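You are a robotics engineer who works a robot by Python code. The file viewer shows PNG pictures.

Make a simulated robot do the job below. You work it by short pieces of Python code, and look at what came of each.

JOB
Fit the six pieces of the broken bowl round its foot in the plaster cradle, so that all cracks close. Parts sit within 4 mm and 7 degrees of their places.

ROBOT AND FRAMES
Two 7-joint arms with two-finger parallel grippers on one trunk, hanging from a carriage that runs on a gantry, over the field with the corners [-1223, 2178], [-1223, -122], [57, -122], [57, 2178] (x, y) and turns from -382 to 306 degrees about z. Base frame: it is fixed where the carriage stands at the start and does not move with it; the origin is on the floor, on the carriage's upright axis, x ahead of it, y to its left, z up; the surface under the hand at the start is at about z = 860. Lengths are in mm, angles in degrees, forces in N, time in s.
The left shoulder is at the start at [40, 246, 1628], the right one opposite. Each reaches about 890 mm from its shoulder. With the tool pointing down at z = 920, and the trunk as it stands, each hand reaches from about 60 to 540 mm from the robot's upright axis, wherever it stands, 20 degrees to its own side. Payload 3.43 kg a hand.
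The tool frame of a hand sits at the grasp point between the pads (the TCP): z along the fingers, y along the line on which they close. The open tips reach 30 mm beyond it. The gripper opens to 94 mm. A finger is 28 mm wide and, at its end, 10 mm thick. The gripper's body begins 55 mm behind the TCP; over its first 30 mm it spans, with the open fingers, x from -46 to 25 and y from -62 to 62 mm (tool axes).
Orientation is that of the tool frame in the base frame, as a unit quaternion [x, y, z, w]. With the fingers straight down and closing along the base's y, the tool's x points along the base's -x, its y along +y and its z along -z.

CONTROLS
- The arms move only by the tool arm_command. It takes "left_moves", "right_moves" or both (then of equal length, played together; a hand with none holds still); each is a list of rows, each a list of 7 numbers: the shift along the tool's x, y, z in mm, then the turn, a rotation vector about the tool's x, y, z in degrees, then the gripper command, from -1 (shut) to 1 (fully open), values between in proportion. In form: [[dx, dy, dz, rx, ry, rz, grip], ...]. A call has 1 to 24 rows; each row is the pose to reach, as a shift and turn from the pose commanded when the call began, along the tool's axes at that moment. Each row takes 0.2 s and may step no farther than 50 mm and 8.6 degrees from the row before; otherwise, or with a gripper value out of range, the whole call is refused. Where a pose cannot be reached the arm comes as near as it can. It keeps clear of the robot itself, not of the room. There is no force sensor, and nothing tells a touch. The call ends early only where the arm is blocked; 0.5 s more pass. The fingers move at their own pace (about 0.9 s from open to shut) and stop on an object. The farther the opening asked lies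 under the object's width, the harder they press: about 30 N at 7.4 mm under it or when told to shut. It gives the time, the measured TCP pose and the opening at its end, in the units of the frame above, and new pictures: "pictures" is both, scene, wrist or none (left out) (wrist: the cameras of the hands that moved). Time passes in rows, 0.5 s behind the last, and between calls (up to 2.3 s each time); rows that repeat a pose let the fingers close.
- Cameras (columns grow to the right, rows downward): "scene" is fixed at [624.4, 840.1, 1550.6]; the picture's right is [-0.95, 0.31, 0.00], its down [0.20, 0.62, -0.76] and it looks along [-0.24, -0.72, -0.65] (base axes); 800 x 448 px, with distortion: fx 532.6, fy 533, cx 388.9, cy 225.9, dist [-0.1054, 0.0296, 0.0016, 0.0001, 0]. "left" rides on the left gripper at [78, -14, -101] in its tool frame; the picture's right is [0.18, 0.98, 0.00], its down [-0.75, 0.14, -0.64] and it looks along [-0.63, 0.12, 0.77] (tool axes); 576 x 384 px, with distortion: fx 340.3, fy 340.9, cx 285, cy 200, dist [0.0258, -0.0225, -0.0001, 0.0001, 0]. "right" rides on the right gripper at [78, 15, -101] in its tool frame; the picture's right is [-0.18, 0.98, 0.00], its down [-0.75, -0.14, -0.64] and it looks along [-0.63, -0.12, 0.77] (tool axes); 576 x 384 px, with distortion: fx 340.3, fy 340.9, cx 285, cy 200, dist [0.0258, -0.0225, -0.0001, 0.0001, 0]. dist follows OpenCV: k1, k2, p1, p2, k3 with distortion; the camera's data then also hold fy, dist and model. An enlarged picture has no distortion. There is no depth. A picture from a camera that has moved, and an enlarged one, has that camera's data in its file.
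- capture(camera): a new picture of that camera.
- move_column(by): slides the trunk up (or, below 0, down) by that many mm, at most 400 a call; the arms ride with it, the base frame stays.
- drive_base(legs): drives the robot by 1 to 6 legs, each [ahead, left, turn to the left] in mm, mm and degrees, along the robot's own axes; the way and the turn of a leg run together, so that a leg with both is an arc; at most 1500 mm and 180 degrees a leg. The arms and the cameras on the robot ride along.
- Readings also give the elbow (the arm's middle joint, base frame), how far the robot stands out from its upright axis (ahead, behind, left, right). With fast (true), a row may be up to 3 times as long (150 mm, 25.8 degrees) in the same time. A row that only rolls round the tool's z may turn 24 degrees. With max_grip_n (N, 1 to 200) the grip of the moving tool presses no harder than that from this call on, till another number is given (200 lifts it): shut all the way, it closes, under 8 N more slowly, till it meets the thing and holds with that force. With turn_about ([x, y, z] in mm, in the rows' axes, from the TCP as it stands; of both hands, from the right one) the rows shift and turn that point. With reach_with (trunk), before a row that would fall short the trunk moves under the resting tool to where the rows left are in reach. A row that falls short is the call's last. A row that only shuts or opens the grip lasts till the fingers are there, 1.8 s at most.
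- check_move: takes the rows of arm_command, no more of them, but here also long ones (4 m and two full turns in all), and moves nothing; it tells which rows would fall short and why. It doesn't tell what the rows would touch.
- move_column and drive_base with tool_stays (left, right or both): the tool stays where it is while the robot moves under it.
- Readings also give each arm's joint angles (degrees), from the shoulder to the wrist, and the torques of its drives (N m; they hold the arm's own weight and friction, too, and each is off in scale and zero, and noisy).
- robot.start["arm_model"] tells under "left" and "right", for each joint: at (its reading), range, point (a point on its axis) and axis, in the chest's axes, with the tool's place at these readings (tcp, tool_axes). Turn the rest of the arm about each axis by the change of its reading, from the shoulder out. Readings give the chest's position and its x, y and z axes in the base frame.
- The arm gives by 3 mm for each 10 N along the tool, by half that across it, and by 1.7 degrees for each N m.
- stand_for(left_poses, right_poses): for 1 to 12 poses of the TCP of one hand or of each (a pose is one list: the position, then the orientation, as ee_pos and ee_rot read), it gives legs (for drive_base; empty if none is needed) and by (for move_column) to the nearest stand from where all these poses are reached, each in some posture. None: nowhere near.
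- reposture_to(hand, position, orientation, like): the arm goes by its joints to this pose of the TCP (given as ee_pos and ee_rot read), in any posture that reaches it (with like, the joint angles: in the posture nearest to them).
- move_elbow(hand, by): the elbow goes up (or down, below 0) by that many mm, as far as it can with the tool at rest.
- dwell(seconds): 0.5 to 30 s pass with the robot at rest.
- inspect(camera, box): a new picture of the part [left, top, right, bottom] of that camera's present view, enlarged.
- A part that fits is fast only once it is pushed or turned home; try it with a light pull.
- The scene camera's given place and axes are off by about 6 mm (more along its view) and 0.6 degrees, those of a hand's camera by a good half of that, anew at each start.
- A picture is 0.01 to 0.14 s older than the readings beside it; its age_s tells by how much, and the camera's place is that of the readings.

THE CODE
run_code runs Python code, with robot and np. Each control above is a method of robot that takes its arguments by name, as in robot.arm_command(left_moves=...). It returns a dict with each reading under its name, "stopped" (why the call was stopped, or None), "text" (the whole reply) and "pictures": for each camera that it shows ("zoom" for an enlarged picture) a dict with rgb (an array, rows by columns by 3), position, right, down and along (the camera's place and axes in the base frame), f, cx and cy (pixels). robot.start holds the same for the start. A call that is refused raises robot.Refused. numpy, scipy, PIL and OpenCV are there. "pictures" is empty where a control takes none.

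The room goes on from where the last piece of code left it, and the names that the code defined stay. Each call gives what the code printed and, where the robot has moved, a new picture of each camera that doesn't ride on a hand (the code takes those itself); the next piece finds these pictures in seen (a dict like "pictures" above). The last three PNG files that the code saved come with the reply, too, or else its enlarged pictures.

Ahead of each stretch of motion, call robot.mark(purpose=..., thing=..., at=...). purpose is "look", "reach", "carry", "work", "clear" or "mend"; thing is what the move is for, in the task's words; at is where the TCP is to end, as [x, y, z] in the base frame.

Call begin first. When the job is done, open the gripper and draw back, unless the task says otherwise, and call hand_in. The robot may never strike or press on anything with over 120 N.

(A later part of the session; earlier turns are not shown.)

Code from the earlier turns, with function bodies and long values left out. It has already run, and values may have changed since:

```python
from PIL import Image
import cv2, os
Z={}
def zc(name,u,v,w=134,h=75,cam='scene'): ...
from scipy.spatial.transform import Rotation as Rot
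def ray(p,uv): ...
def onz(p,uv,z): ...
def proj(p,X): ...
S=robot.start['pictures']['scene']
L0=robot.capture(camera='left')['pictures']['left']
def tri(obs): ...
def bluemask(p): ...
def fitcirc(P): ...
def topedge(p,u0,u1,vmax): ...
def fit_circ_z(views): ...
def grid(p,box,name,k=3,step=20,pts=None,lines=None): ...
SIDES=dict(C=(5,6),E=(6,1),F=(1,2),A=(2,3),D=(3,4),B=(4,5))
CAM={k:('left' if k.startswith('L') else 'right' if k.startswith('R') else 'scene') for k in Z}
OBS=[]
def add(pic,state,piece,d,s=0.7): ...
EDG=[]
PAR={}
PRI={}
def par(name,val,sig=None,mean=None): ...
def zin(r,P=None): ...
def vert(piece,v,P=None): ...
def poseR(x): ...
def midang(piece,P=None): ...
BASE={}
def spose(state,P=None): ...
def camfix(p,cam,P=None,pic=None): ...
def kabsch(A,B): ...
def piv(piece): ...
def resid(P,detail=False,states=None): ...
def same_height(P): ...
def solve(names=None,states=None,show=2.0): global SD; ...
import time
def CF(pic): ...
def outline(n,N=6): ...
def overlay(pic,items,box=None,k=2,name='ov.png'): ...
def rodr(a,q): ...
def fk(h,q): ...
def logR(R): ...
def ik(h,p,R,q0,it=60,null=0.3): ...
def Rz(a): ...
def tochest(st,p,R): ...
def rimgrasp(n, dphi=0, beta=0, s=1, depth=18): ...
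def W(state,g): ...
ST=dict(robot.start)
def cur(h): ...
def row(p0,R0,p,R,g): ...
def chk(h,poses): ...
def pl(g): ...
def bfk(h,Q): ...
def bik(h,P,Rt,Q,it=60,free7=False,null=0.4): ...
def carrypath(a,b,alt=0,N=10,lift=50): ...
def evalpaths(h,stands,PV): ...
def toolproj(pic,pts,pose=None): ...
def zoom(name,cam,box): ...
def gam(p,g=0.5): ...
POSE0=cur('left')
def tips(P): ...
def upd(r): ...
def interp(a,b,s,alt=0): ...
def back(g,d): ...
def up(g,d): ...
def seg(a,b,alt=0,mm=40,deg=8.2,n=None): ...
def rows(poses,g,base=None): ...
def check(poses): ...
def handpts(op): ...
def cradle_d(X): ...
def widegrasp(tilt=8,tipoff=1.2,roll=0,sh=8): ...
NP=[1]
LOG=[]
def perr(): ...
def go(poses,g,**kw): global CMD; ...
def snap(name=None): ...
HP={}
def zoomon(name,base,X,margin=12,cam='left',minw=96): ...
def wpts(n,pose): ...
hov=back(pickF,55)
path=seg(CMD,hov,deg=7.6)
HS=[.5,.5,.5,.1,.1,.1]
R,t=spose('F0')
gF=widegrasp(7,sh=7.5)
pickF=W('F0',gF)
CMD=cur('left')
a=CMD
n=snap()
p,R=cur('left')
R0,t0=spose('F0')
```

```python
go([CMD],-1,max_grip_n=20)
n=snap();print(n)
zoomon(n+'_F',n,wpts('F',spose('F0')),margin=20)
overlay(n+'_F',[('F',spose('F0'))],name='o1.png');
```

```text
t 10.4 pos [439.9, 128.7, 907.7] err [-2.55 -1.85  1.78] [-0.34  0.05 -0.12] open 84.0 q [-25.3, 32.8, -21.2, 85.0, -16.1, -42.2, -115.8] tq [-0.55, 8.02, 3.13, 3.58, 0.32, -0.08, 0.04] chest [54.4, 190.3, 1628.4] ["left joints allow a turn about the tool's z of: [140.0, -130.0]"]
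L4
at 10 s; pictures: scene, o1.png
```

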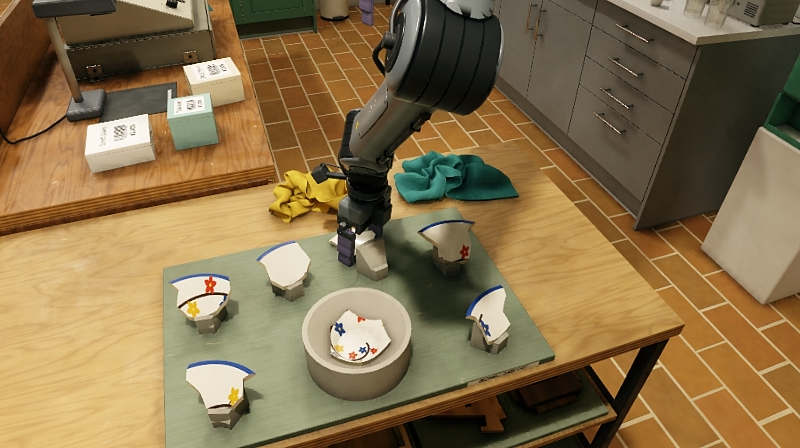

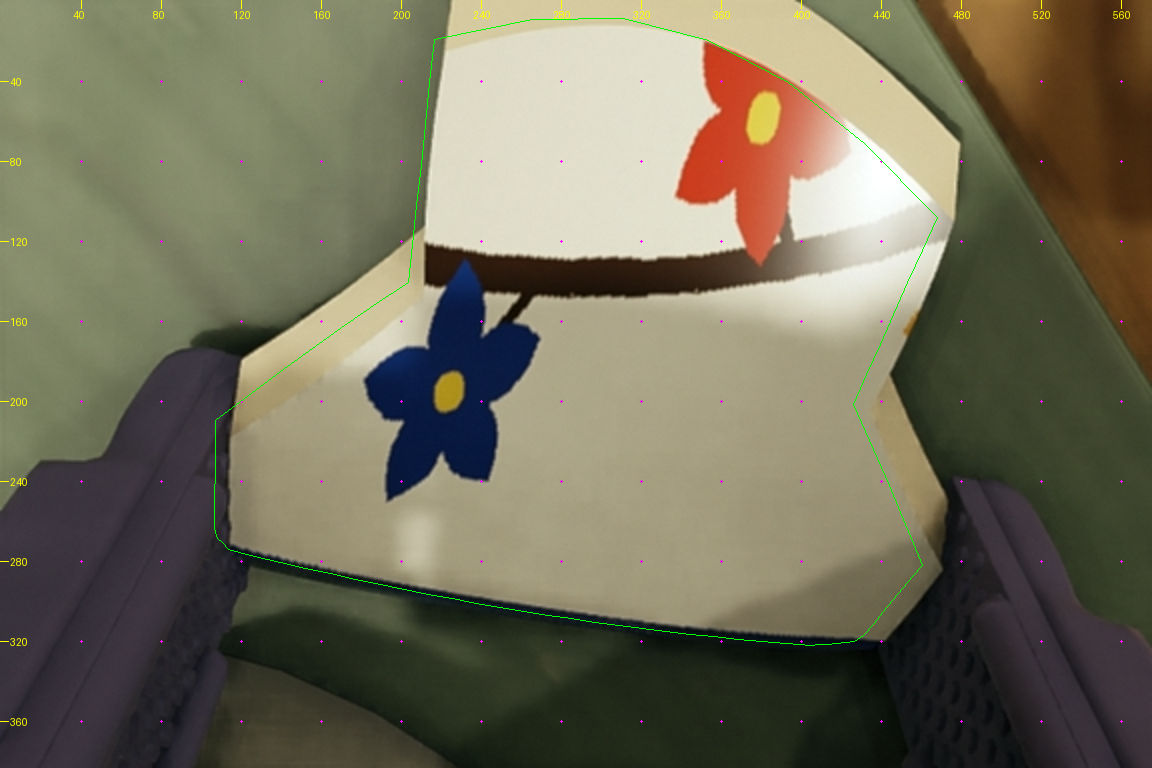

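```python
_spose=spose
def handpose(pic,P=None):
    P=PAR if P is None else P
    p,R=HP[pic][0]
    if 'h_'+pic not in P: return R,p
    a=camfix(Z[pic],'left',P);b=camfix(Z[pic],'left',P,pic)
    Ma=np.c_[a['right'],a['down'],a['along']];Mb=np.c_[b['right'],b['down'],b['along']];D=Mb@Ma.T
    return D@R,b['position']+D@(p-a['position'])
def spose(state,P=None):
    if '@' in state:
        s,pic=state.split('@');Rh,th=handpose(pic,P);R,t=_spose(s,P);return Rh@R,Rh@t+th
    return _spose(state,P)
def newstate(name,R,t,piece,sig=None):
    BASE[name]=(R,t,piv(piece));par(name,np.zeros(6),sig)
def inhand(n,g,sig=(3,3,3,4,4,4)): newstate(n+'h',g[1].T,-g[1].T@g[0],n,sig)
def held(n):
    R,t=spose(n+'h');return -R.T@t,R.T   # tool pose in the bowl frame
inhand('F',gF)
add('L4_F','Fh@L4','F',dict(R1=(115,217),R1d=(120,179),R2=(211,142),R2d=(211.5,112),Rb=(221.5,24),Ri=(114.5,271.5),Lb=(476,108),Lbd=(479.5,71),L1=(470,284),L1d=(473.5,251),Li=(440,319.5)),1.0)
solve(['Fh'],['Fh@L4']);print(PAR['Fh'],SD['Fh'])
from scipy.spatial import cKDTree
from matplotlib.path import Path as MPath
```

```text
rms 0.7121793083612269
  big L4_F Fh@L4 R2 [-0.97  4.03]
  big L4_F Fh@L4 R2d [ 3.35 -3.14]
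[-0.13 -1.59  0.45  0.3  -0.37 -1.1 ] [0.12 0.09 0.25 0.44 0.62 0.19]
Traceback (most recent call last):
  File "code30", line 23, in <module>
    from matplotlib.path import Path as MPath
ModuleNotFoundError: No module named 'matplotlib'
at 10 s; pictures: none, as the robot has not moved
```

```python
OBS[:]=[o for o in OBS if not(o[0] in('L4_F','L2_F') and o[3] in('R2d',))]
OBS[:]=[o for o in OBS if not(o[0] in('L4_F',) and o[3] in('R2',))]
solve(['Fh'],['Fh@L4']);print(PAR['Fh'])
_CL={}
def cloud(n,step=2.0):
    if n in _CL: return _CL[n]
    o=outline(n,12);poly=o[:,:2].astype(np.float32)
    G=np.array([(x,y) for x in np.arange(-90,90,step) for y in np.arange(-90,90,step) if cv2.pointPolygonTest(poly,(float(x),float(y)),False)>0])
    G=np.r_[G,o[:,:2]];z=zin(np.hypot(*G.T));tv=PAR['prof'][3]
    e=o[:,:2];ze=zin(np.hypot(*e.T))
    _CL[n]=np.r_[np.c_[G,np.minimum(z,0)],np.c_[G,np.minimum(z-tv,-.5)],np.c_[e,np.minimum(ze-tv/2,0)]]
    return _CL[n]
def standcloud(R,t,mid):
    P=[]
    for w in np.linspace(-1,1,15):
        for r in np.arange(30,78,2.):
            hw=13+(r-30)*0.33;zt=min(-24.5,zin(r)-8.6) if r>39 else -53.5
            for z in np.arange(zt,-81,-3.): P.append((r*np.cos(w*hw/max(r,60)) if r>39 else r,w*hw,z))
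    return (np.array(P)@Rz(mid).T)@R.T+t
STANDS={n:standcloud(*spose(n+'0'),midang(n)) for n in 'ABCDE'}
dF=np.array([(466.46+412.98)/2,(181.36+168)/2]);oF=np.array([0.242,-0.970])
STANDS['F']=standcloud(np.eye(3),np.r_[dF-oF*71.5,953],np.degrees(np.arctan2(oF[1],oF[0])))
WHERE={n:n+'0' for n in 'ABCDE'}
def clear(poses,op,hold=None,skip=()):
    T={'stand'+n:cKDTree(STANDS[n]) for n in STANDS}
    for n,s in WHERE.items():
        if n!=hold and n not in skip: R,t=spose(s);T[n]=cKDTree(cloud(n)@R.T+t)
    op=np.broadcast_to(op,len(poses))
    for i,(p,R) in enumerate(poses):
        out=[]
        sets=[('hand',handpts(op[i])@R.T+p)]
        if hold: Rh,th=spose(hold+'h');sets.append((hold,(cloud(hold)[::2]@Rh.T+th)@R.T+p))
        for nm,X in sets:
            d={k:tr.query(X)[0].min() for k,tr in T.items()};d['cradle']=cradle_d(X).min();d['mat']=X[:,2].min()-872.5
            k=min(d,key=d.get);out.append('%s-%s %.1f'%(nm,k,d[k]))
        print(i,p.round(0),out)
def ss(x): x=np.clip(x,0,1);return x*x*(3-2*x)
def resample(f,mm=38,deg=7.8,ease=True,M=400):
    s=np.linspace(0,1,M);ps=[f(x) for x in s]
    d=np.array([max(np.linalg.norm(b[0]-a[0])/mm,np.degrees(np.linalg.norm(logR(b[1]@a[1].T)))/deg) for a,b in zip(ps[:-1],ps[1:])])
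    c=np.r_[0,np.cumsum(d)];L=c[-1]
    n=int(np.ceil(L+1.2));w=np.ones(n)
    if n>3: w[0]=.4;w[-1]=.4
    u=np.cumsum(w)/w.sum()*L
    return [f(np.interp(x,c,s)) for x in u[:-1]]+[f(1.)]
def bez(pts,s):
    P=[np.array(p,float) for p in pts]
    while len(P)>1: P=[a+(b-a)*s for a,b in zip(P[:-1],P[1:])]
    return P[0]
def arc(a,b,d0,d1,r0=0.08,r1=0.95,alt=0,mid=None,**kw):
    pts=[a[0],a[0]+d0]+([np.array(m,float) for m in mid] if mid is not None else [])+[b[0]+d1,b[0]]
    return resample(lambda s:(bez(pts,s),interp(a,b,ss((s-r0)/(r1-r0)),alt)[1]),**kw)
def er(n,da=0): a=np.radians(midang(n)+da);return np.array([np.cos(a),np.sin(a),0])
def et(n): return np.cross([0,0,1],er(n))
def placepose(n,out=0,upz=0,tan=0):
    p,R=W('foot',held(n));return p+er(n)*out+et(n)*tan+[0,0,upz],R
tgt=placepose('F',3,16)
path=arc(CMD,tgt,np.array([0,-8,130.]),np.array([0,0,90.]),r0=.1,r1=.85)
clear(path,84,'F');print(check(path))
```

```text
rms 0.4114577181828629
[-0.13 -1.57  0.44  0.32 -0.18 -1.07]
0 [443. 130. 921.] ['hand-standF 9.8', 'F-mat 13.7']
1 [445. 138. 957.] ['hand-standF 8.6', 'F-standF 11.7']
2 [447. 150. 980.] ['hand-standF 18.7', 'F-standF 19.0']
3 [450. 160. 993.] ['hand-standF 31.9', 'F-standF 30.9']
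4 [ 452.  170. 1003.] ['hand-standF 41.9', 'F-standF 38.7']
5 [ 454.  179. 1010.] ['hand-standF 50.6', 'F-standF 43.7']
6 [ 455.  187. 1017.] ['hand-standF 58.9', 'F-standF 47.8']
7 [ 457.  196. 1022.] ['hand-cradle 61.1', 'F-standF 51.6']
8 [ 459.  205. 1026.] ['hand-cradle 58.4', 'F-standF 55.7']
9 [ 461.  214. 1030.] ['hand-cradle 57.4', 'F-cradle 59.3']
10 [ 463.  223. 1033.] ['hand-cradle 57.7', 'F-cradle 50.3']
11 [ 465.  232. 1036.] ['hand-cradle 58.9', 'F-cradle 42.9']
12 [ 467.  241. 1038.] ['hand-cradle 60.7', 'F-cradle 37.3']
13 [ 469.  251. 1039.] ['hand-cradle 62.5', 'F-cradle 32.9']
14 [ 471.  261. 1039.] ['hand-cradle 64.0', 'F-cradle 28.6']
15 [ 473.  273. 1037.] ['hand-cradle 64.4', 'F-cradle 24.9']
16 [ 476.  287. 1032.] ['hand-cradle 60.3', 'F-cradle 19.1']
17 [ 481.  308. 1007.] ['hand-cradle 33.6', 'F-cradle 15.9']
18 [481. 310. 992.] ['hand-cradle 18.9', 'F-cradle 7.9']
every row is in reach
at 10 s; pictures: scene
```

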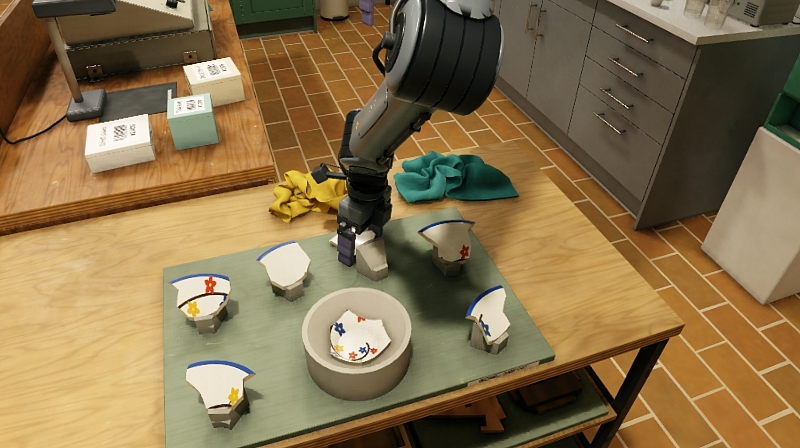

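```python
path=arc(CMD,tgt,np.array([6,-30,135.]),np.array([0,0,90.]),r0=.12,r1=.85)
clear(path[:4],84,'F')
robot.mark(purpose='carry',thing='the bowl piece with the red and blue flowers',at=[float(v) for v in placepose('F')[0]])
go(path,-1)
n=snap();print(n)
overlay(n,[('F',spose('Fh@'+n)),('F',spose('foot')),('E',spose('foot')),('A',spose('foot'))],name='o1.png');
```

```text
0 [443. 128. 921.] ['hand-standF 12.1', 'F-mat 13.7']
1 [446. 131. 958.] ['hand-standF 16.0', 'F-standF 19.3']
2 [450. 143. 984.] ['hand-standF 23.0', 'F-standF 25.4']
3 [453. 153. 997.] ['hand-standF 34.9', 'F-standF 35.8']
t 14.5 pos [479.2, 309.4, 992.4] err [-1.93 -0.52  0.23] [ 0.21 -0.27  0.03] open 84.0 q [-44.2, 23.7, 33.3, 65.7, -70.1, 9.8, -37.7] tq [-8.12, 8.74, 4.81, 3.25, -0.96, 0.62, 0.11] chest [54.4, 190.3, 1628.5] ["left joints allow a turn about the tool's z of: [200.0, -220.0]"]
L5
at 15 s; pictures: scene, o1.png
```

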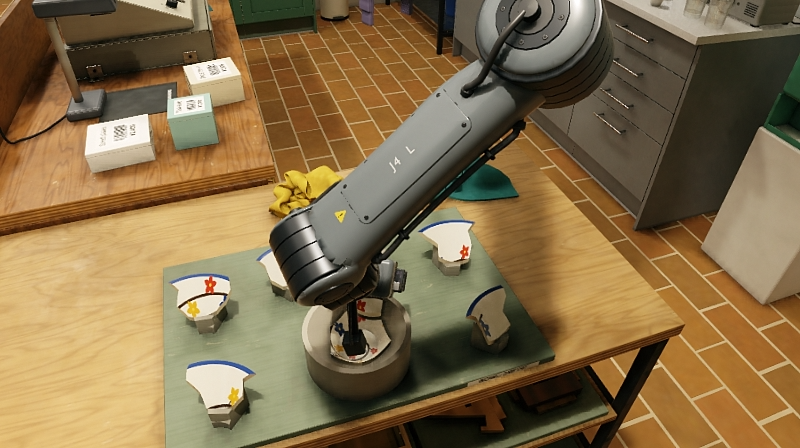

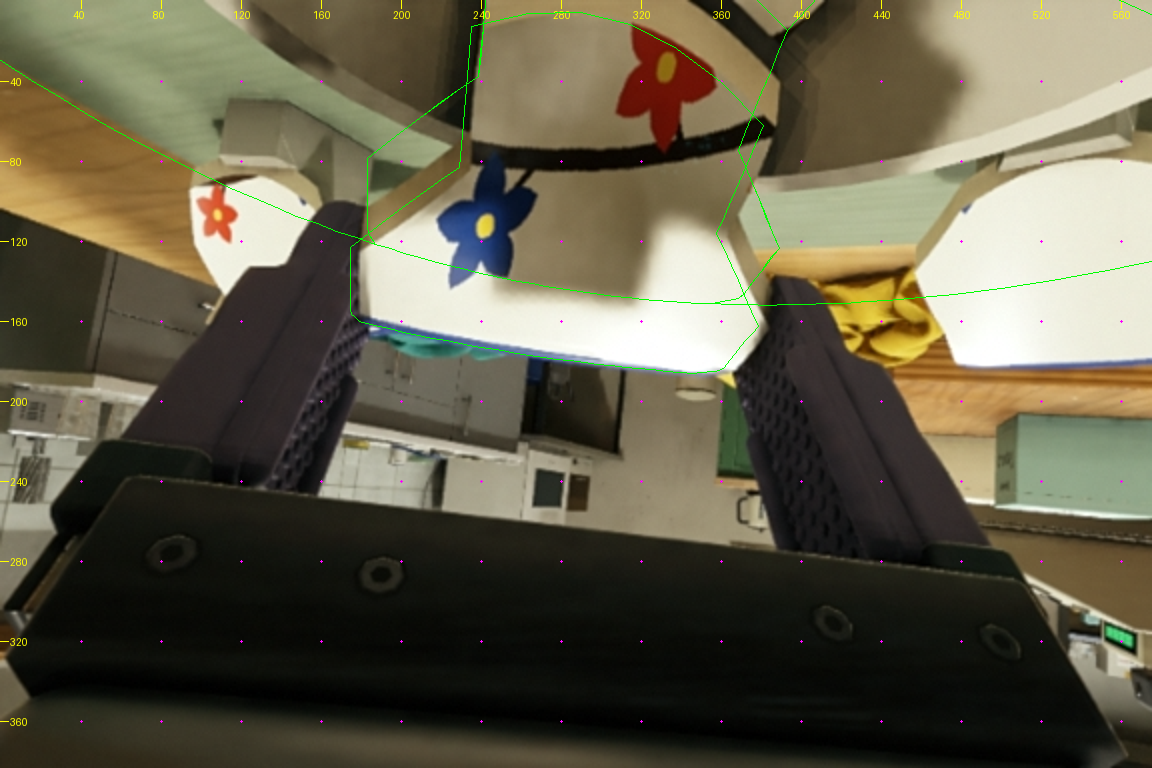

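```python
def mount(pic,pose):
    p,R=pose;z=Z[pic];return R.T@(z['position']-p),R.T@np.c_[z['right'],z['down'],z['along']]
for pic in('L2','L2_F','L3','L4','L4_F','L5'):
    m=mount(pic,HP[pic.split('_')[0]][0]);print(pic,m[0],m[1].ravel().round(4).tolist(),Z[pic]['position'],Z[pic]['age_s'])
print(mount('L0_C',POSE0))
zoom('L5_F','left',[140,0,428,192]);zoom('L5_P','left',[330,0,450,80])
zoom('S5','scene',[290,280,424,355])
grid(gam(Z['L5_F'],.7),(0,0,576,384),'o1.png',k=2,step=40)
grid(gam(Z['L5_P'],.7),(0,0,576,384),'o2.png',k=2,step=40)
overlay('S5',[('F',spose('Fh@L5')),('F',spose('foot'))],name='o3.png');
```

```text
L2 [  79.    -14.02 -100.15] [0.1847, -0.7554, -0.6286, 0.9828, 0.1411, 0.1192, -0.0013, -0.6399, 0.7684] [ 492.9   94.6 1070.9] 0.044
L2_F [  79.    -14.02 -100.15] [0.1847, -0.7554, -0.6286, 0.9828, 0.1411, 0.1192, -0.0013, -0.6399, 0.7684] [ 492.9   94.6 1070.9] 0.044
L3 [  78.   -15.4 -100.9] [0.1826, -0.7532, -0.6318, 0.9833, 0.1402, 0.1169, 0.0005, -0.6426, 0.7662] [ 495.    89.3 1016.2] 0.028
L4 [  78.1   -15.49 -100.36] [0.1825, -0.754, -0.631, 0.9832, 0.1398, 0.1175, -0.0003, -0.6417, 0.7668] [ 492.7   88.  1017.1] 0.029
L4_F [  78.1   -15.49 -100.36] [0.1825, -0.754, -0.631, 0.9832, 0.1398, 0.1175, -0.0003, -0.6417, 0.7668] [ 492.7   88.  1017.1] 0.029
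L5 [  78.46  -13.14 -101.77] [0.1844, -0.754, -0.6304, 0.9828, 0.1435, 0.1158, 0.0032, -0.6409, 0.7676] [ 530.   426.5 1012.2] 0.048
(array([  77.9,  -14.1, -100.2]), array([[ 0.18, -0.75, -0.63],
       [ 0.98,  0.14,  0.12],
       [-0.  , -0.64,  0.77]]))
at 15 s; pictures: o1.png, o2.png, o3.png
```

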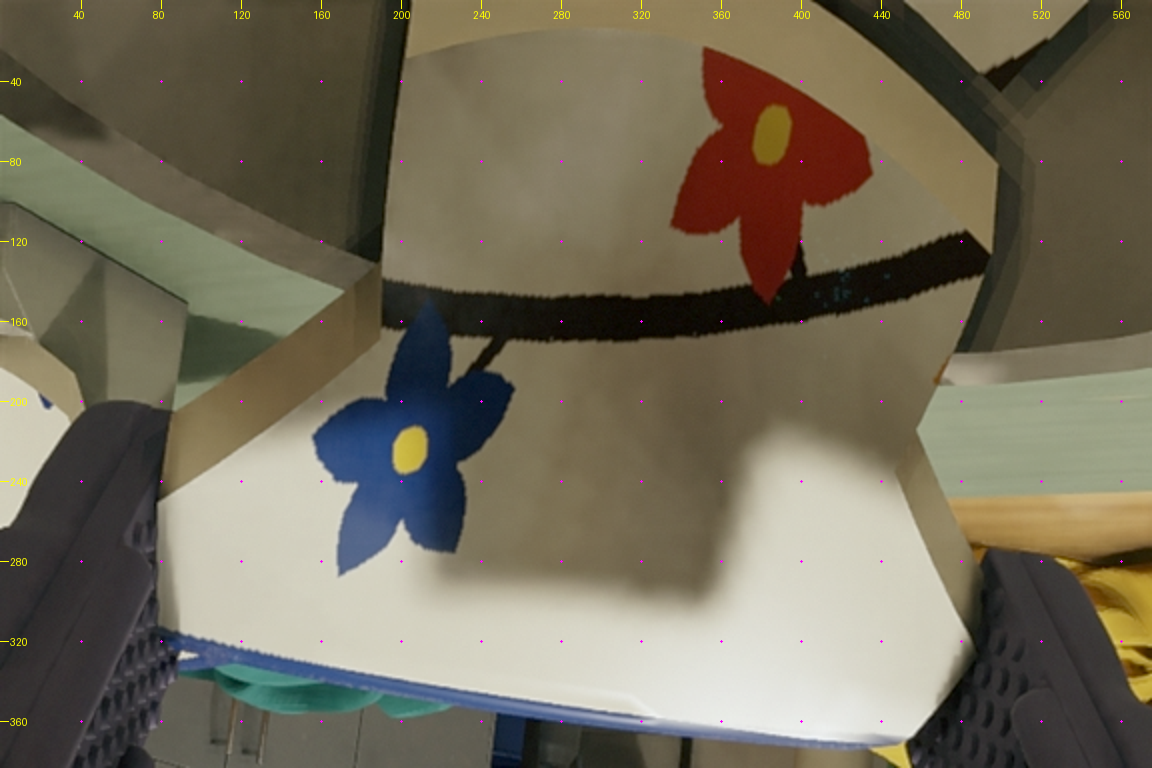

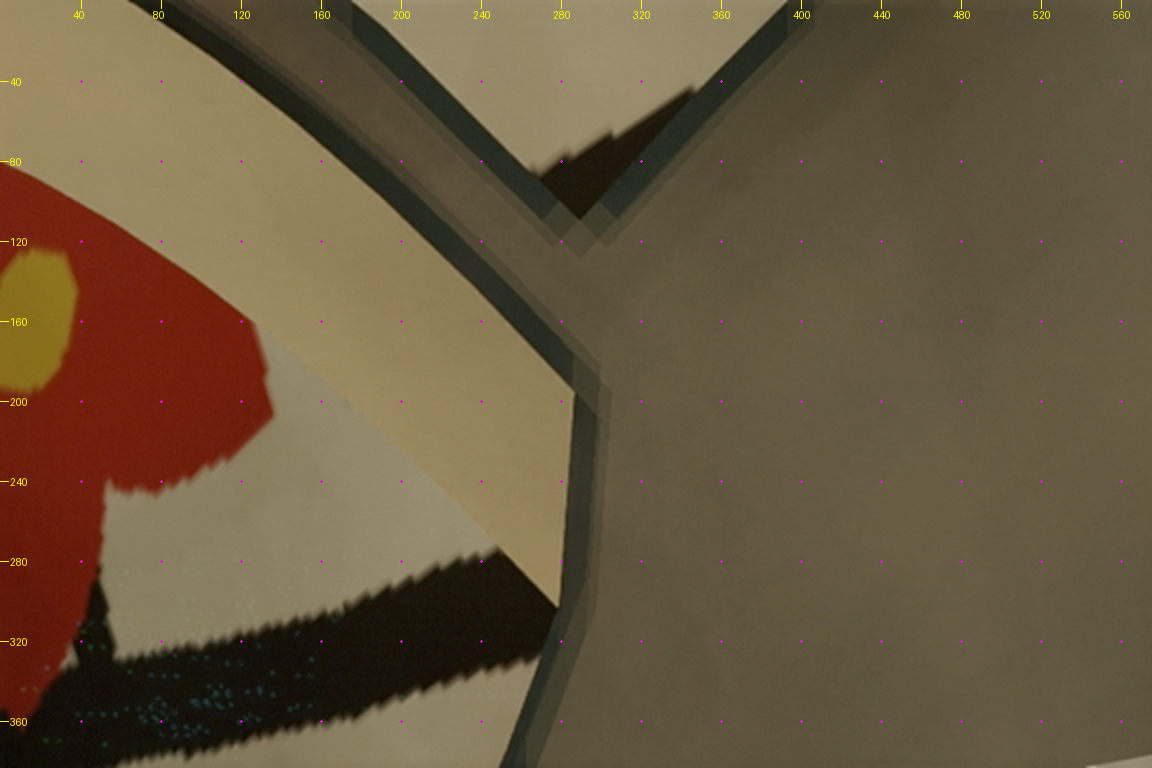

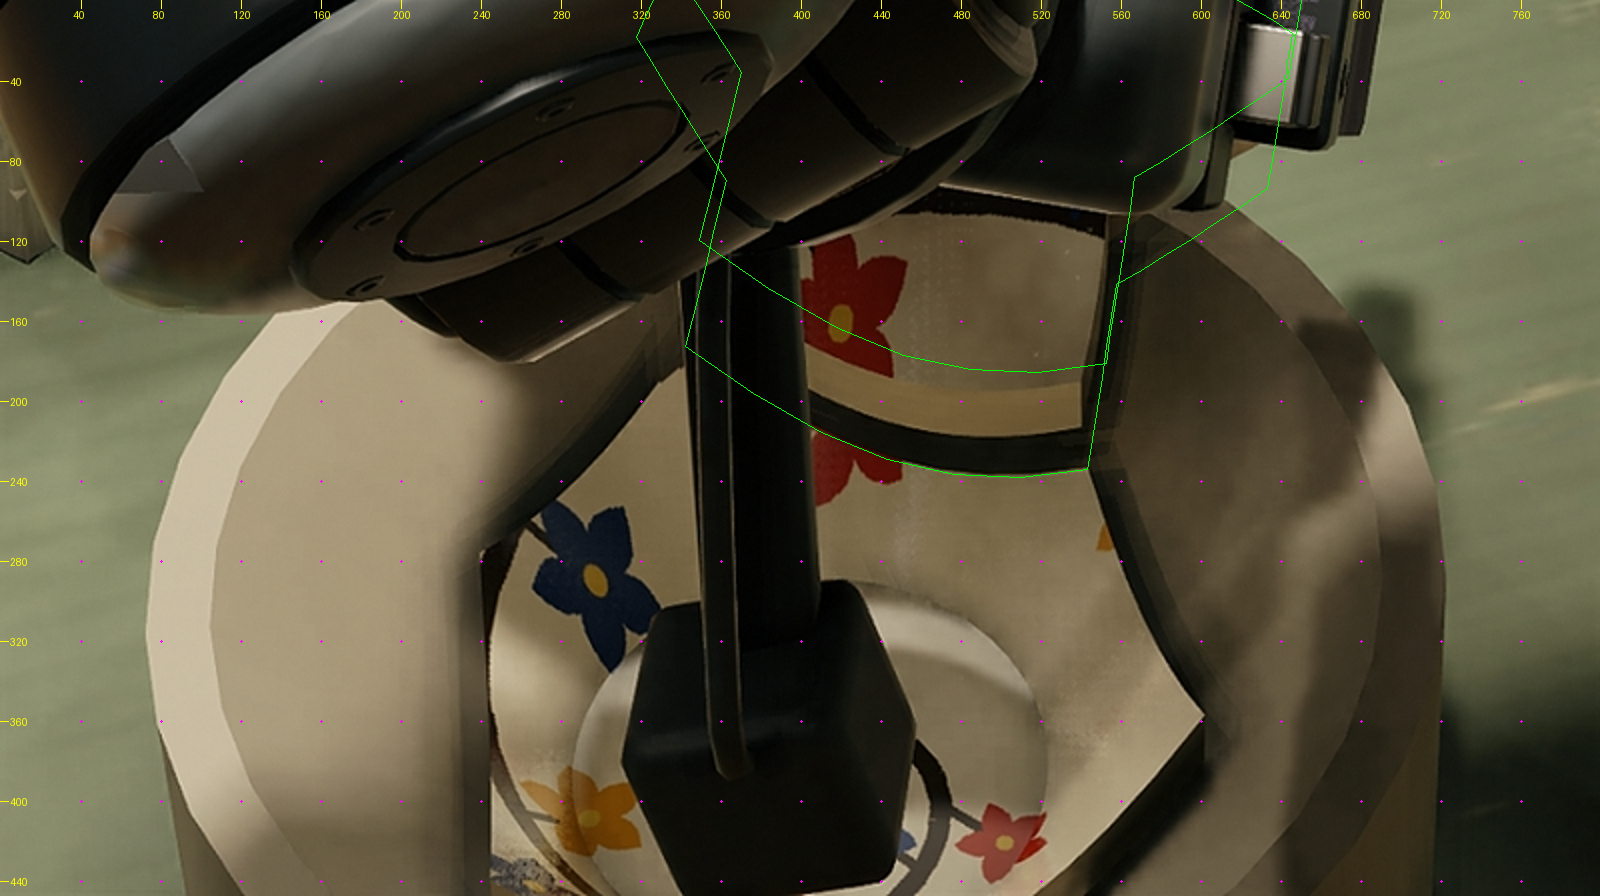

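```python
def orth(M): U,_,Vt=np.linalg.svd(M);return U@Vt
HP['L0']=(POSE0,POSE0);Z['L0']=L0;CAM['L0']='left'
MR=orth(sum(mount(p,HP[p][0])[1] for p in('L0','L2','L3','L4','L5')));MP=np.array([78.2,-14.2,-100.8])
RAW={}
def fuse(base):
    z=Z[base];Rc=orth(np.c_[z['right'],z['down'],z['along']])@MR.T;pc=z['position']-Rc@MP
    RAW[base]=(HP[base][0],(pc,Rc))
    HP[base]=(interp(HP[base][0],(pc,Rc),.5),HP[base][1])
def rebase(pic):
    p,R=HP[pic.split('_')[0]][0];Z[pic]=dict(Z[pic]);Z[pic]['position']=p+R@MP;Z[pic]['right'],Z[pic]['down'],Z[pic]['along']=(R@MR).T
for b in('L0','L2','L3','L4','L5'): fuse(b)
for pic in list(Z):
    if pic.split('_')[0] in RAW: rebase(pic)
POSE0=HP['L0'][0]
def snap():
    NP[0]+=1;name='L%d'%NP[0]
    Z[name]=robot.capture(camera='left')['pictures']['left'];CAM[name]='left';HP[name]=(cur('left'),CMD)
    fuse(name);rebase(name);par('h_'+name,np.zeros(6),HS);return name
def zoom(name,cam,box):
    r=robot.inspect(camera=cam,box=[int(round(v)) for v in box]);Z[name]=r['pictures']['zoom'];CAM[name]=cam
    if cam=='left': rebase(name)
    return Z[name]
HS=[.55,.55,.55,.1,.1,.1]
par('h_L5',np.zeros(6),HS)
add('L5_F','Fh@L5','F',dict(R1=(79,250),R2=(189.5,169.5),Rb=(202,29),Ri=(79,313),Lb=(495,129),Lbd=(498,81),L1=(485.5,322),L1d=(490,282),L2=(447,233),Li=(451,369)),1.2)
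add('L5_P','Fh@L5','F',dict(Lb=(278.5,303.5),Lbd=(286.3,195)),1.5)
add('L5_P','foot','O',dict(P1=(289.3,109)),1.5)
add('S5','Fh@L5','F',dict(Rb=(539.5,190),Rbd=(540,212.7)),0.7)
add('S5','foot','O',dict(P2=(543.5,233.5),P3=(601.5,356.7)),0.7)
zoom('L5_B','left',[432,64,576,190]);zoom('L5_C','left',[70,60,190,140])
overlay('L5_B',[('B',spose('B0'))],name='o1.png');overlay('L5_C',[('C',spose('C0'))],name='o2.png')
def rel(n,pic):
    R,t=spose(n+'h@'+pic);Rf,tf=spose('foot');B=np.c_[er(n),et(n),[0,0,1]];c=piv(n)
    return B.T@(Rf.T@(R@c+t-tf)-c),B.T@Rot.from_matrix(Rf.T@R).as_rotvec(degrees=True)
solve(['Fh','h_L5'],['Fh@L4','Fh@L5','foot'],show=3);print(PAR['Fh'],PAR['h_L5'],SD['h_L5'],rel('F','L5'))
```

```text
rms 0.795540780381576
  big L5_F Fh@L5 L1 [1.88 3.78]
  big L5_F Fh@L5 L1d [0.18 4.96]
[-0.02 -0.24  0.14  0.93  0.69 -0.93] [ 1.31 -2.16 -0.43  0.1   0.07 -0.01] [0.29 0.42 0.42 0.12 0.1  0.1 ] (array([ 2.45,  1.4 , 14.15]), array([-0.44,  1.26, -0.47]))
at 15 s; pictures: o1.png, o2.png
```

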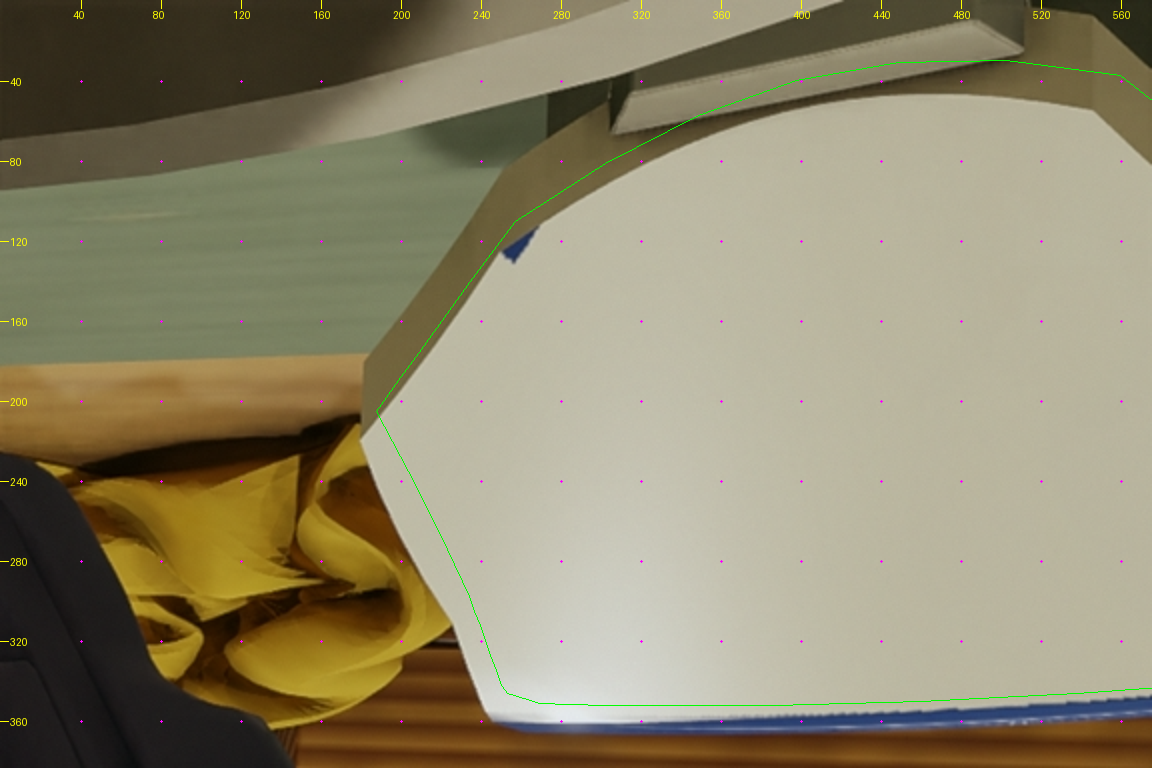

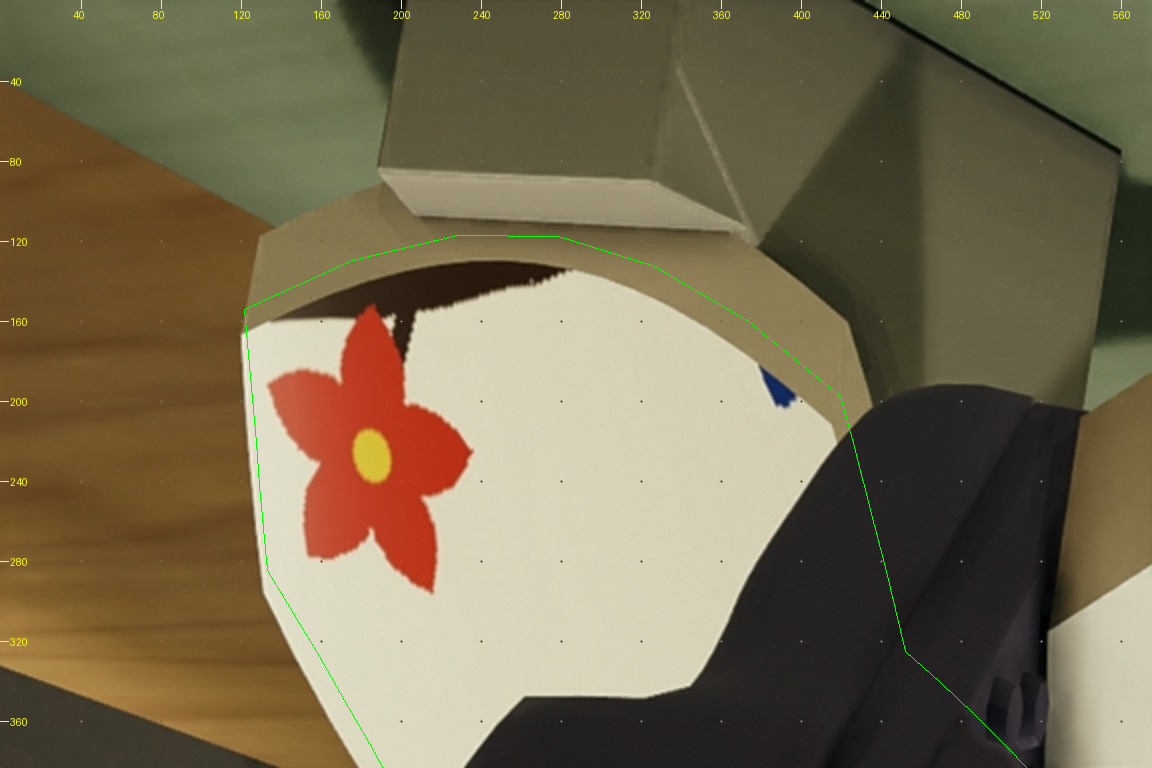

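```python
add('L5_B','B0','B',dict(Lb=(545.5,54.5),Rb=(249.5,125),R2=(179.3,219),R1=(224.5,308),Ri=(244,355.5),R2d=(181.5,179),Rbd=(251.5,84)),1.5)
add('L5_C','C0','C',dict(Rb=(119.5,166),Rbd=(129,117.5),R2=(131,295),Lb=(415,211),Lbd=(423,160.5)),1.5)
# faster solver: finite differences only over the residuals a parameter touches
def deps(pic,st):
    d={'prof','cam_'+CAM[pic],'h_'+pic.split('_')[0]}
    if '@' in st: s,b=st.split('@');d|={s,'h_'+b,'cam_left'}
    else: d.add(st)
    return d
def blocks():
    G={}
    for pic,st,pc,v,uv,s in OBS: G.setdefault((pic,st,pc),[]).append((v,uv,s))
    B=[]
    for (pic,st,pc),L in G.items():
        vs=[l[0] for l in L];uv=np.array([l[1] for l in L]);sg=np.array([l[2] for l in L])[:,None]
        d=deps(pic,st)|{'pt_'+v for v in vs}|({'k%d'%k for k in range(1,7)} if pc=='O' else {'k%d'%k for k in SIDES[pc]})
        def f(P,pic=pic,st=st,pc=pc,vs=vs,uv=uv,sg=sg):
            R,t=spose(st,P);return ((proj(camfix(Z[pic],CAM[pic],P,pic),np.array([vert(pc,v,P) for v in vs])@R.T+t)-uv)/sg).ravel()
        B.append((d,f,(pic,st,vs,sg)))
    for pic,st,kind,uv,s in EDG:
        def f(P,pic=pic,st=st,kind=kind,uv=uv,s=s):
            R,t=spose(st,P);c=camfix(Z[pic],CAM[pic],P,pic)
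            r0,z0={'rim':(P['prof'][4],0),'blue':(P['prof'][5],zin(P['prof'][5],P)),'cr_out':(P['crad'][0],P['crad'][2]),'cr_in':(P['crad'][1],P['crad'][2])}[kind]
            d=ray(c,uv)@R;o=R.T@(c['position']-t);tt=(z0-o[2])/d[:,2];X=o+d*tt[:,None]
            X[:,:2]*=(r0/np.hypot(X[:,0],X[:,1]))[:,None];tg=np.c_[-X[:,1],X[:,0],0*tt]/r0
            a=proj(c,X@R.T+t);b=proj(c,(X+tg*.1)@R.T+t)-a;b/=np.linalg.norm(b,axis=1,keepdims=True)
            return ((a-uv)[:,0]*b[:,1]-(a-uv)[:,1]*b[:,0])/s
        B.append((deps(pic,st)|{'crad'},f,None))
    for n,(m,s) in PRI.items(): B.append(({n},lambda P,n=n,m=m,s=s:(P[n]-m)/s,None))
    B.append(({'A0','B0','C0','D0','E0'},same_height,None));B.append(({'cam_left'},tips,None))
    return B+XB
XB=[]
def solve(names=None,show=3.0,it=7):
    global SD
    names=list(PAR) if names is None else names
    B=[b for b in blocks() if b[0]&set(names)];idx=dict(zip(names,np.cumsum([0]+[len(PAR[n]) for n in names])));N=sum(len(PAR[n]) for n in names)
    for k in range(it):
        H=np.eye(N)*1e-6;g=np.zeros(N);rs=[]
        for d,f,_ in B:
            r=f(PAR);w=(1+(r/2)**2)**-.25 if _ else np.ones(len(r));cols=[];J=[];rs.append(r)
            for n in d:
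                if n not in idx: continue
                for j in range(len(PAR[n])):
                    P=dict(PAR);P[n]=PAR[n].copy();P[n][j]+=1e-5;J.append((f(P)-r)/1e-5*w);cols.append(idx[n]+j)
            J=np.array(J);H[np.ix_(cols,cols)]+=J@J.T;g[cols]+=J@(r*w)
        dx=-np.linalg.solve(H,g)
        for n in names: PAR[n]=PAR[n]+dx[idx[n]:idx[n]+len(PAR[n])]
        if np.abs(dx).max()<0.01: break
    sd=np.sqrt(np.diag(np.linalg.inv(H)));SD={n:sd[idx[n]:idx[n]+len(PAR[n])] for n in names}
    print('rms %.2f its %d'%(np.sqrt(np.mean(np.concatenate(rs)**2)),k+1))
    for d,f,info in B:
        if info:
            e=f(PAR).reshape(-1,2)*info[3]
            for v,x,s in zip(info[2],e,info[3]):
                if np.abs(x).max()>show*max(1,s[0]/1.2): print('  big',info[0],info[1],v,x)
t0=time.time();solve();print(time.time()-t0)
for k in('cam_left','cam_scene','h_L0','h_L2','h_L5','foot','Fh','prof'): print(k,PAR[k],SD[k])
print(rel('F','L5'),'actual-cmd',handpose('L5')[1]-CMD[0],Rot.from_matrix(handpose('L5')[0]@CMD[1].T).as_rotvec(degrees=True))
```

```text
rms 0.57 its 3
  big L5_F Fh@L5 L1 [1.77 4.09]
  big L5_F Fh@L5 L1d [0.18 4.81]
0.4910562038421631
cam_left [-0.02  0.39  0.83  0.36 -0.02  0.17] [0.45 0.37 0.62 0.09 0.12 0.1 ]
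cam_scene [ 5.16 -1.11  5.11  0.14 -0.12 -0.05] [1.54 1.33 1.91 0.09 0.1  0.11]
h_L0 [0.03 0.06 0.07 0.   0.01 0.03] [0.45 0.43 0.46 0.08 0.08 0.08]
h_L2 [ 0.18  0.28 -0.26 -0.01  0.02  0.02] [0.43 0.44 0.44 0.09 0.09 0.09]
h_L5 [ 0.16 -0.41 -0.13  0.08  0.01 -0.05] [0.44 0.45 0.47 0.09 0.08 0.08]
foot [511.69 358.21 967.59  -0.01  -0.01   0.  ] [0.53 0.57 0.7  0.05 0.05 0.01]
Fh [ 0.05 -0.33 -0.37  0.82  0.64 -1.02] [0.38 0.37 0.58 0.34 0.46 0.17]
prof [83.22  1.21 -0.    8.63 88.94 82.74 -0.07] [0.35 0.02 0.   0.06 0.33 0.32 0.27]
(array([ 2.02,  1.23, 14.49]), array([-0.47,  1.18, -0.38])) actual-cmd [-1.18 -0.22 -0.11] [ 0.35 -0.19 -0.  ]
at 15 s; pictures: none, as the robot has not moved
```

```python
OBS[:]=[o for o in OBS if not(o[0]=='L5_F' and o[3] in('L1','L1d'))]
solve();print(PAR['crad'],PAR['prof'],rel('F','L5'))
def sync(pic):
    global CMD
    R,p=handpose(pic);CMD=(p,R)
sync('L5')
tg=placepose('F',0.8,0.4);mid=placepose('F',2,6)
go([mid,interp(mid,tg,.7),tg],-1)
n=snap();print(n)
zoom(n+'_P','left',[216,0,432,144]);zoom('S6','scene',[290,280,424,355])
overlay(n+'_P',[('F',spose('Fh@'+n)),('E',spose('foot'))],name='o1.png');overlay('S6',[('F',spose('Fh@'+n))],name='o2.png');print(rel('F',n))
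```

```text
rms 0.52 its 3
[ 78.66  71.04 -24.11] [83.19  1.21 -0.    8.62 88.92 82.7  -0.09] (array([ 1.95,  1.21, 14.57]), array([-0.3 ,  0.96, -0.2 ]))
t 15.4 pos [478.7, 312.0, 978.4] err [-1.07  0.17  0.58] [-0.12  0.17  0.13] open 84.0 q [-41.8, 24.8, 31.0, 59.7, -69.7, 12.3, -40.7] tq [-7.2, 9.82, 4.09, 2.39, -0.78, 0.51, -0.01] chest [54.4, 190.3, 1628.5] ["left joints allow a turn about the tool's z of: [210.0, -220.0]"]
L6
(array([ 1.58, -0.98,  1.53]), array([-0.03, -0.16,  0.14]))
at 15 s; pictures: scene, o1.png, o2.png
```

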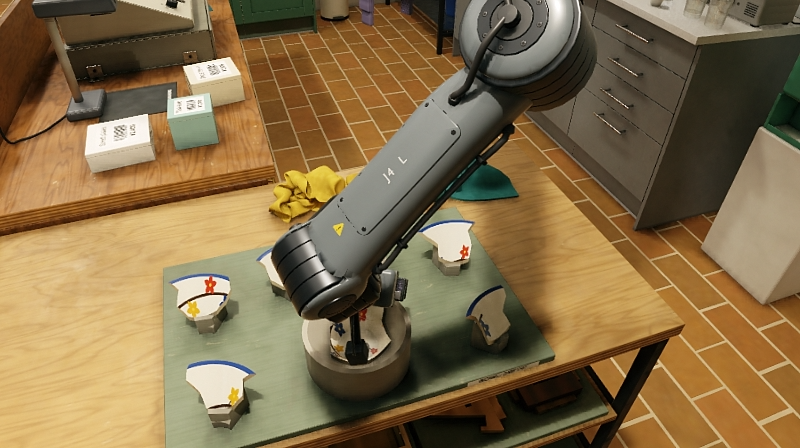

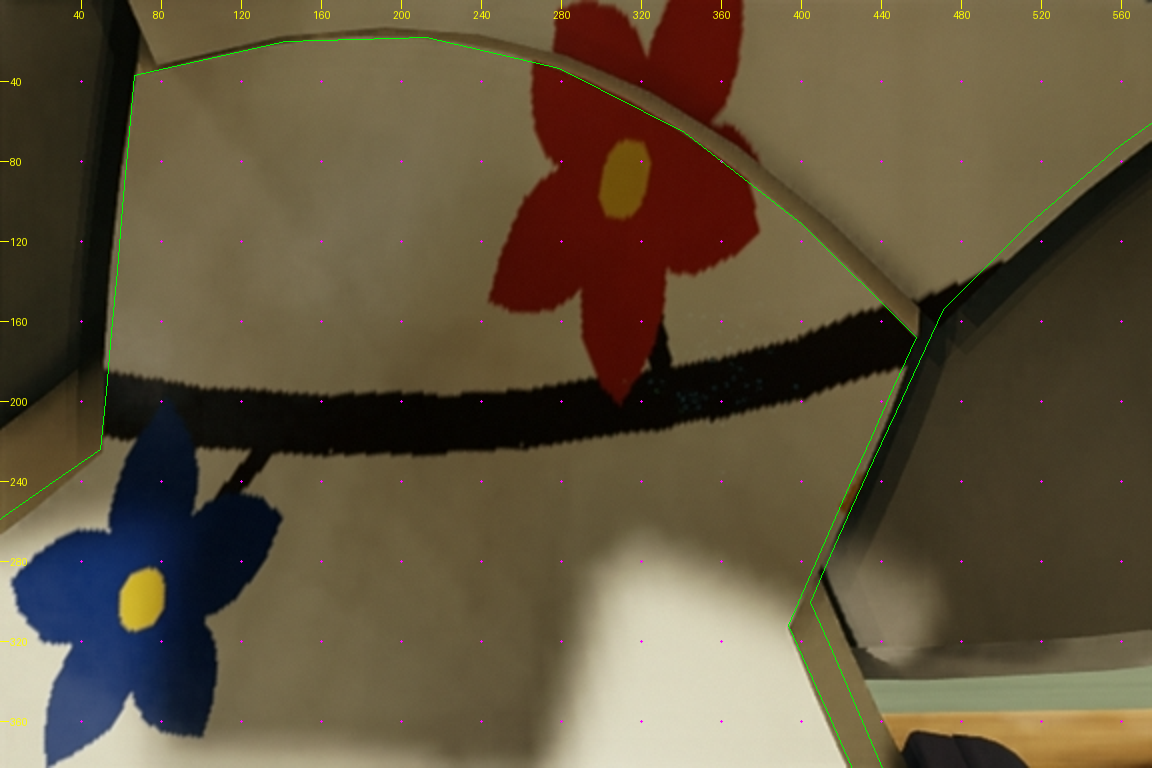

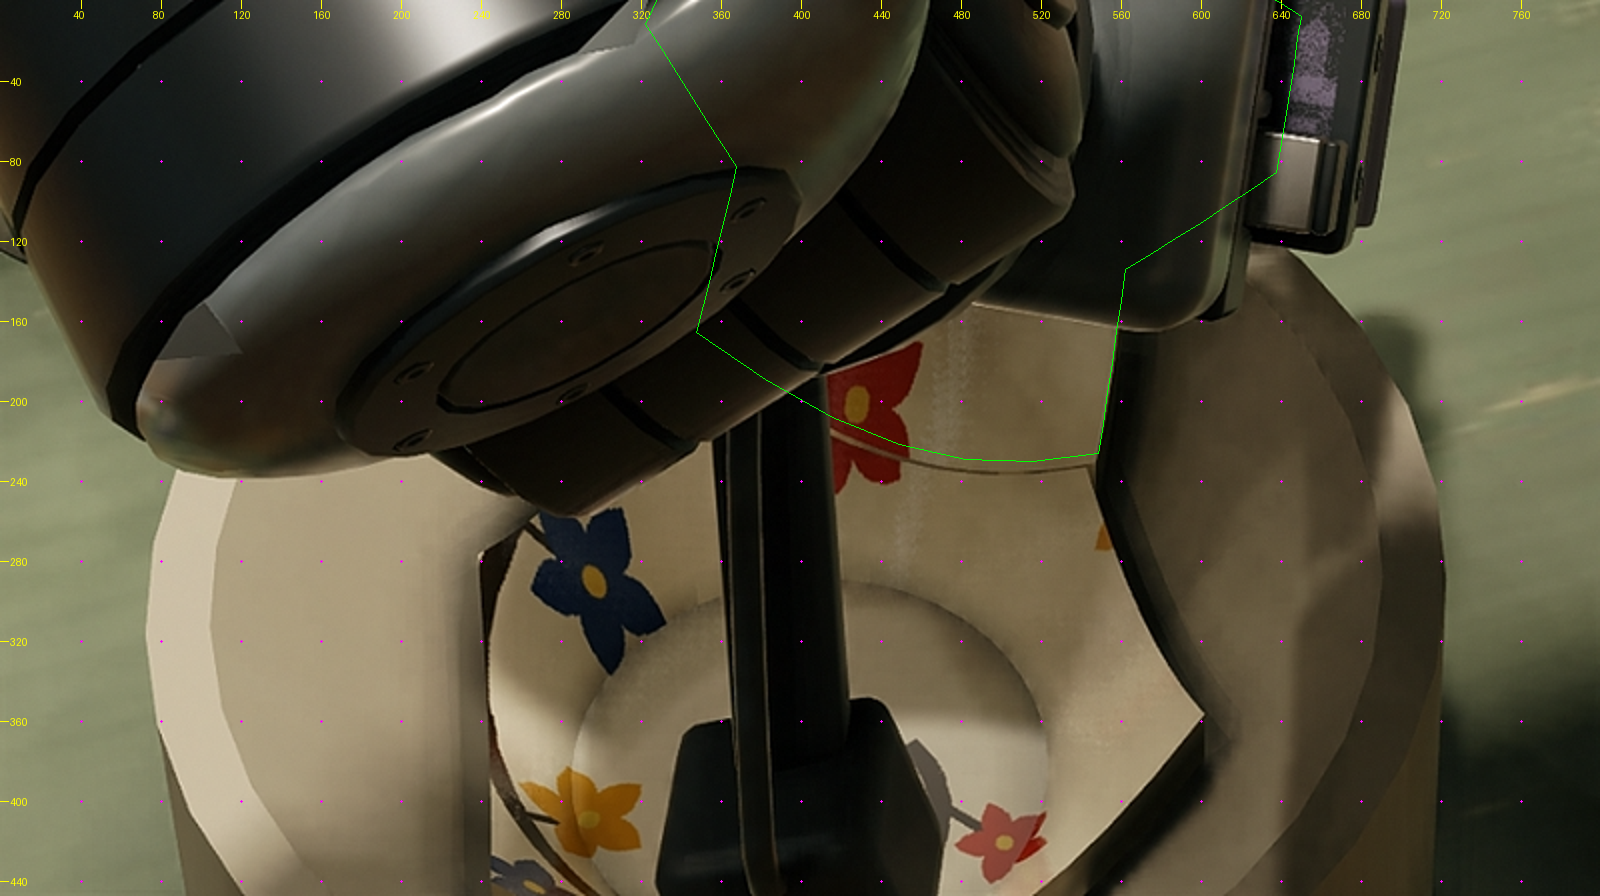

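```python
zoom('L6_a','left',[200,0,296,64]);zoom('L6_b','left',[340,30,436,94])
a=grid(gam(Z['L6_a'],.55),(160,0,400,160),None,k=4,step=20);b=grid(gam(Z['L6_b'],.55),(160,100,400,260),None,k=4,step=20);c=grid(gam(Z['S6'],.6),(470,190,590,270),None,k=8,step=10)
def hcat(ims,name,vert=False):
    if vert:
        o=Image.new('RGB',(max(i.width for i in ims),sum(i.height for i in ims)));y=0
        for i in ims:o.paste(i,(0,y));y+=i.height
    else:
        o=Image.new('RGB',(sum(i.width for i in ims),max(i.height for i in ims)));x=0
        for i in ims:o.paste(i,(x,0));x+=i.width
    o.save(name)
hcat([a,b],'o1.png');c.save('o2.png')
```

```text
at 15 s; pictures: o1.png, o2.png
```

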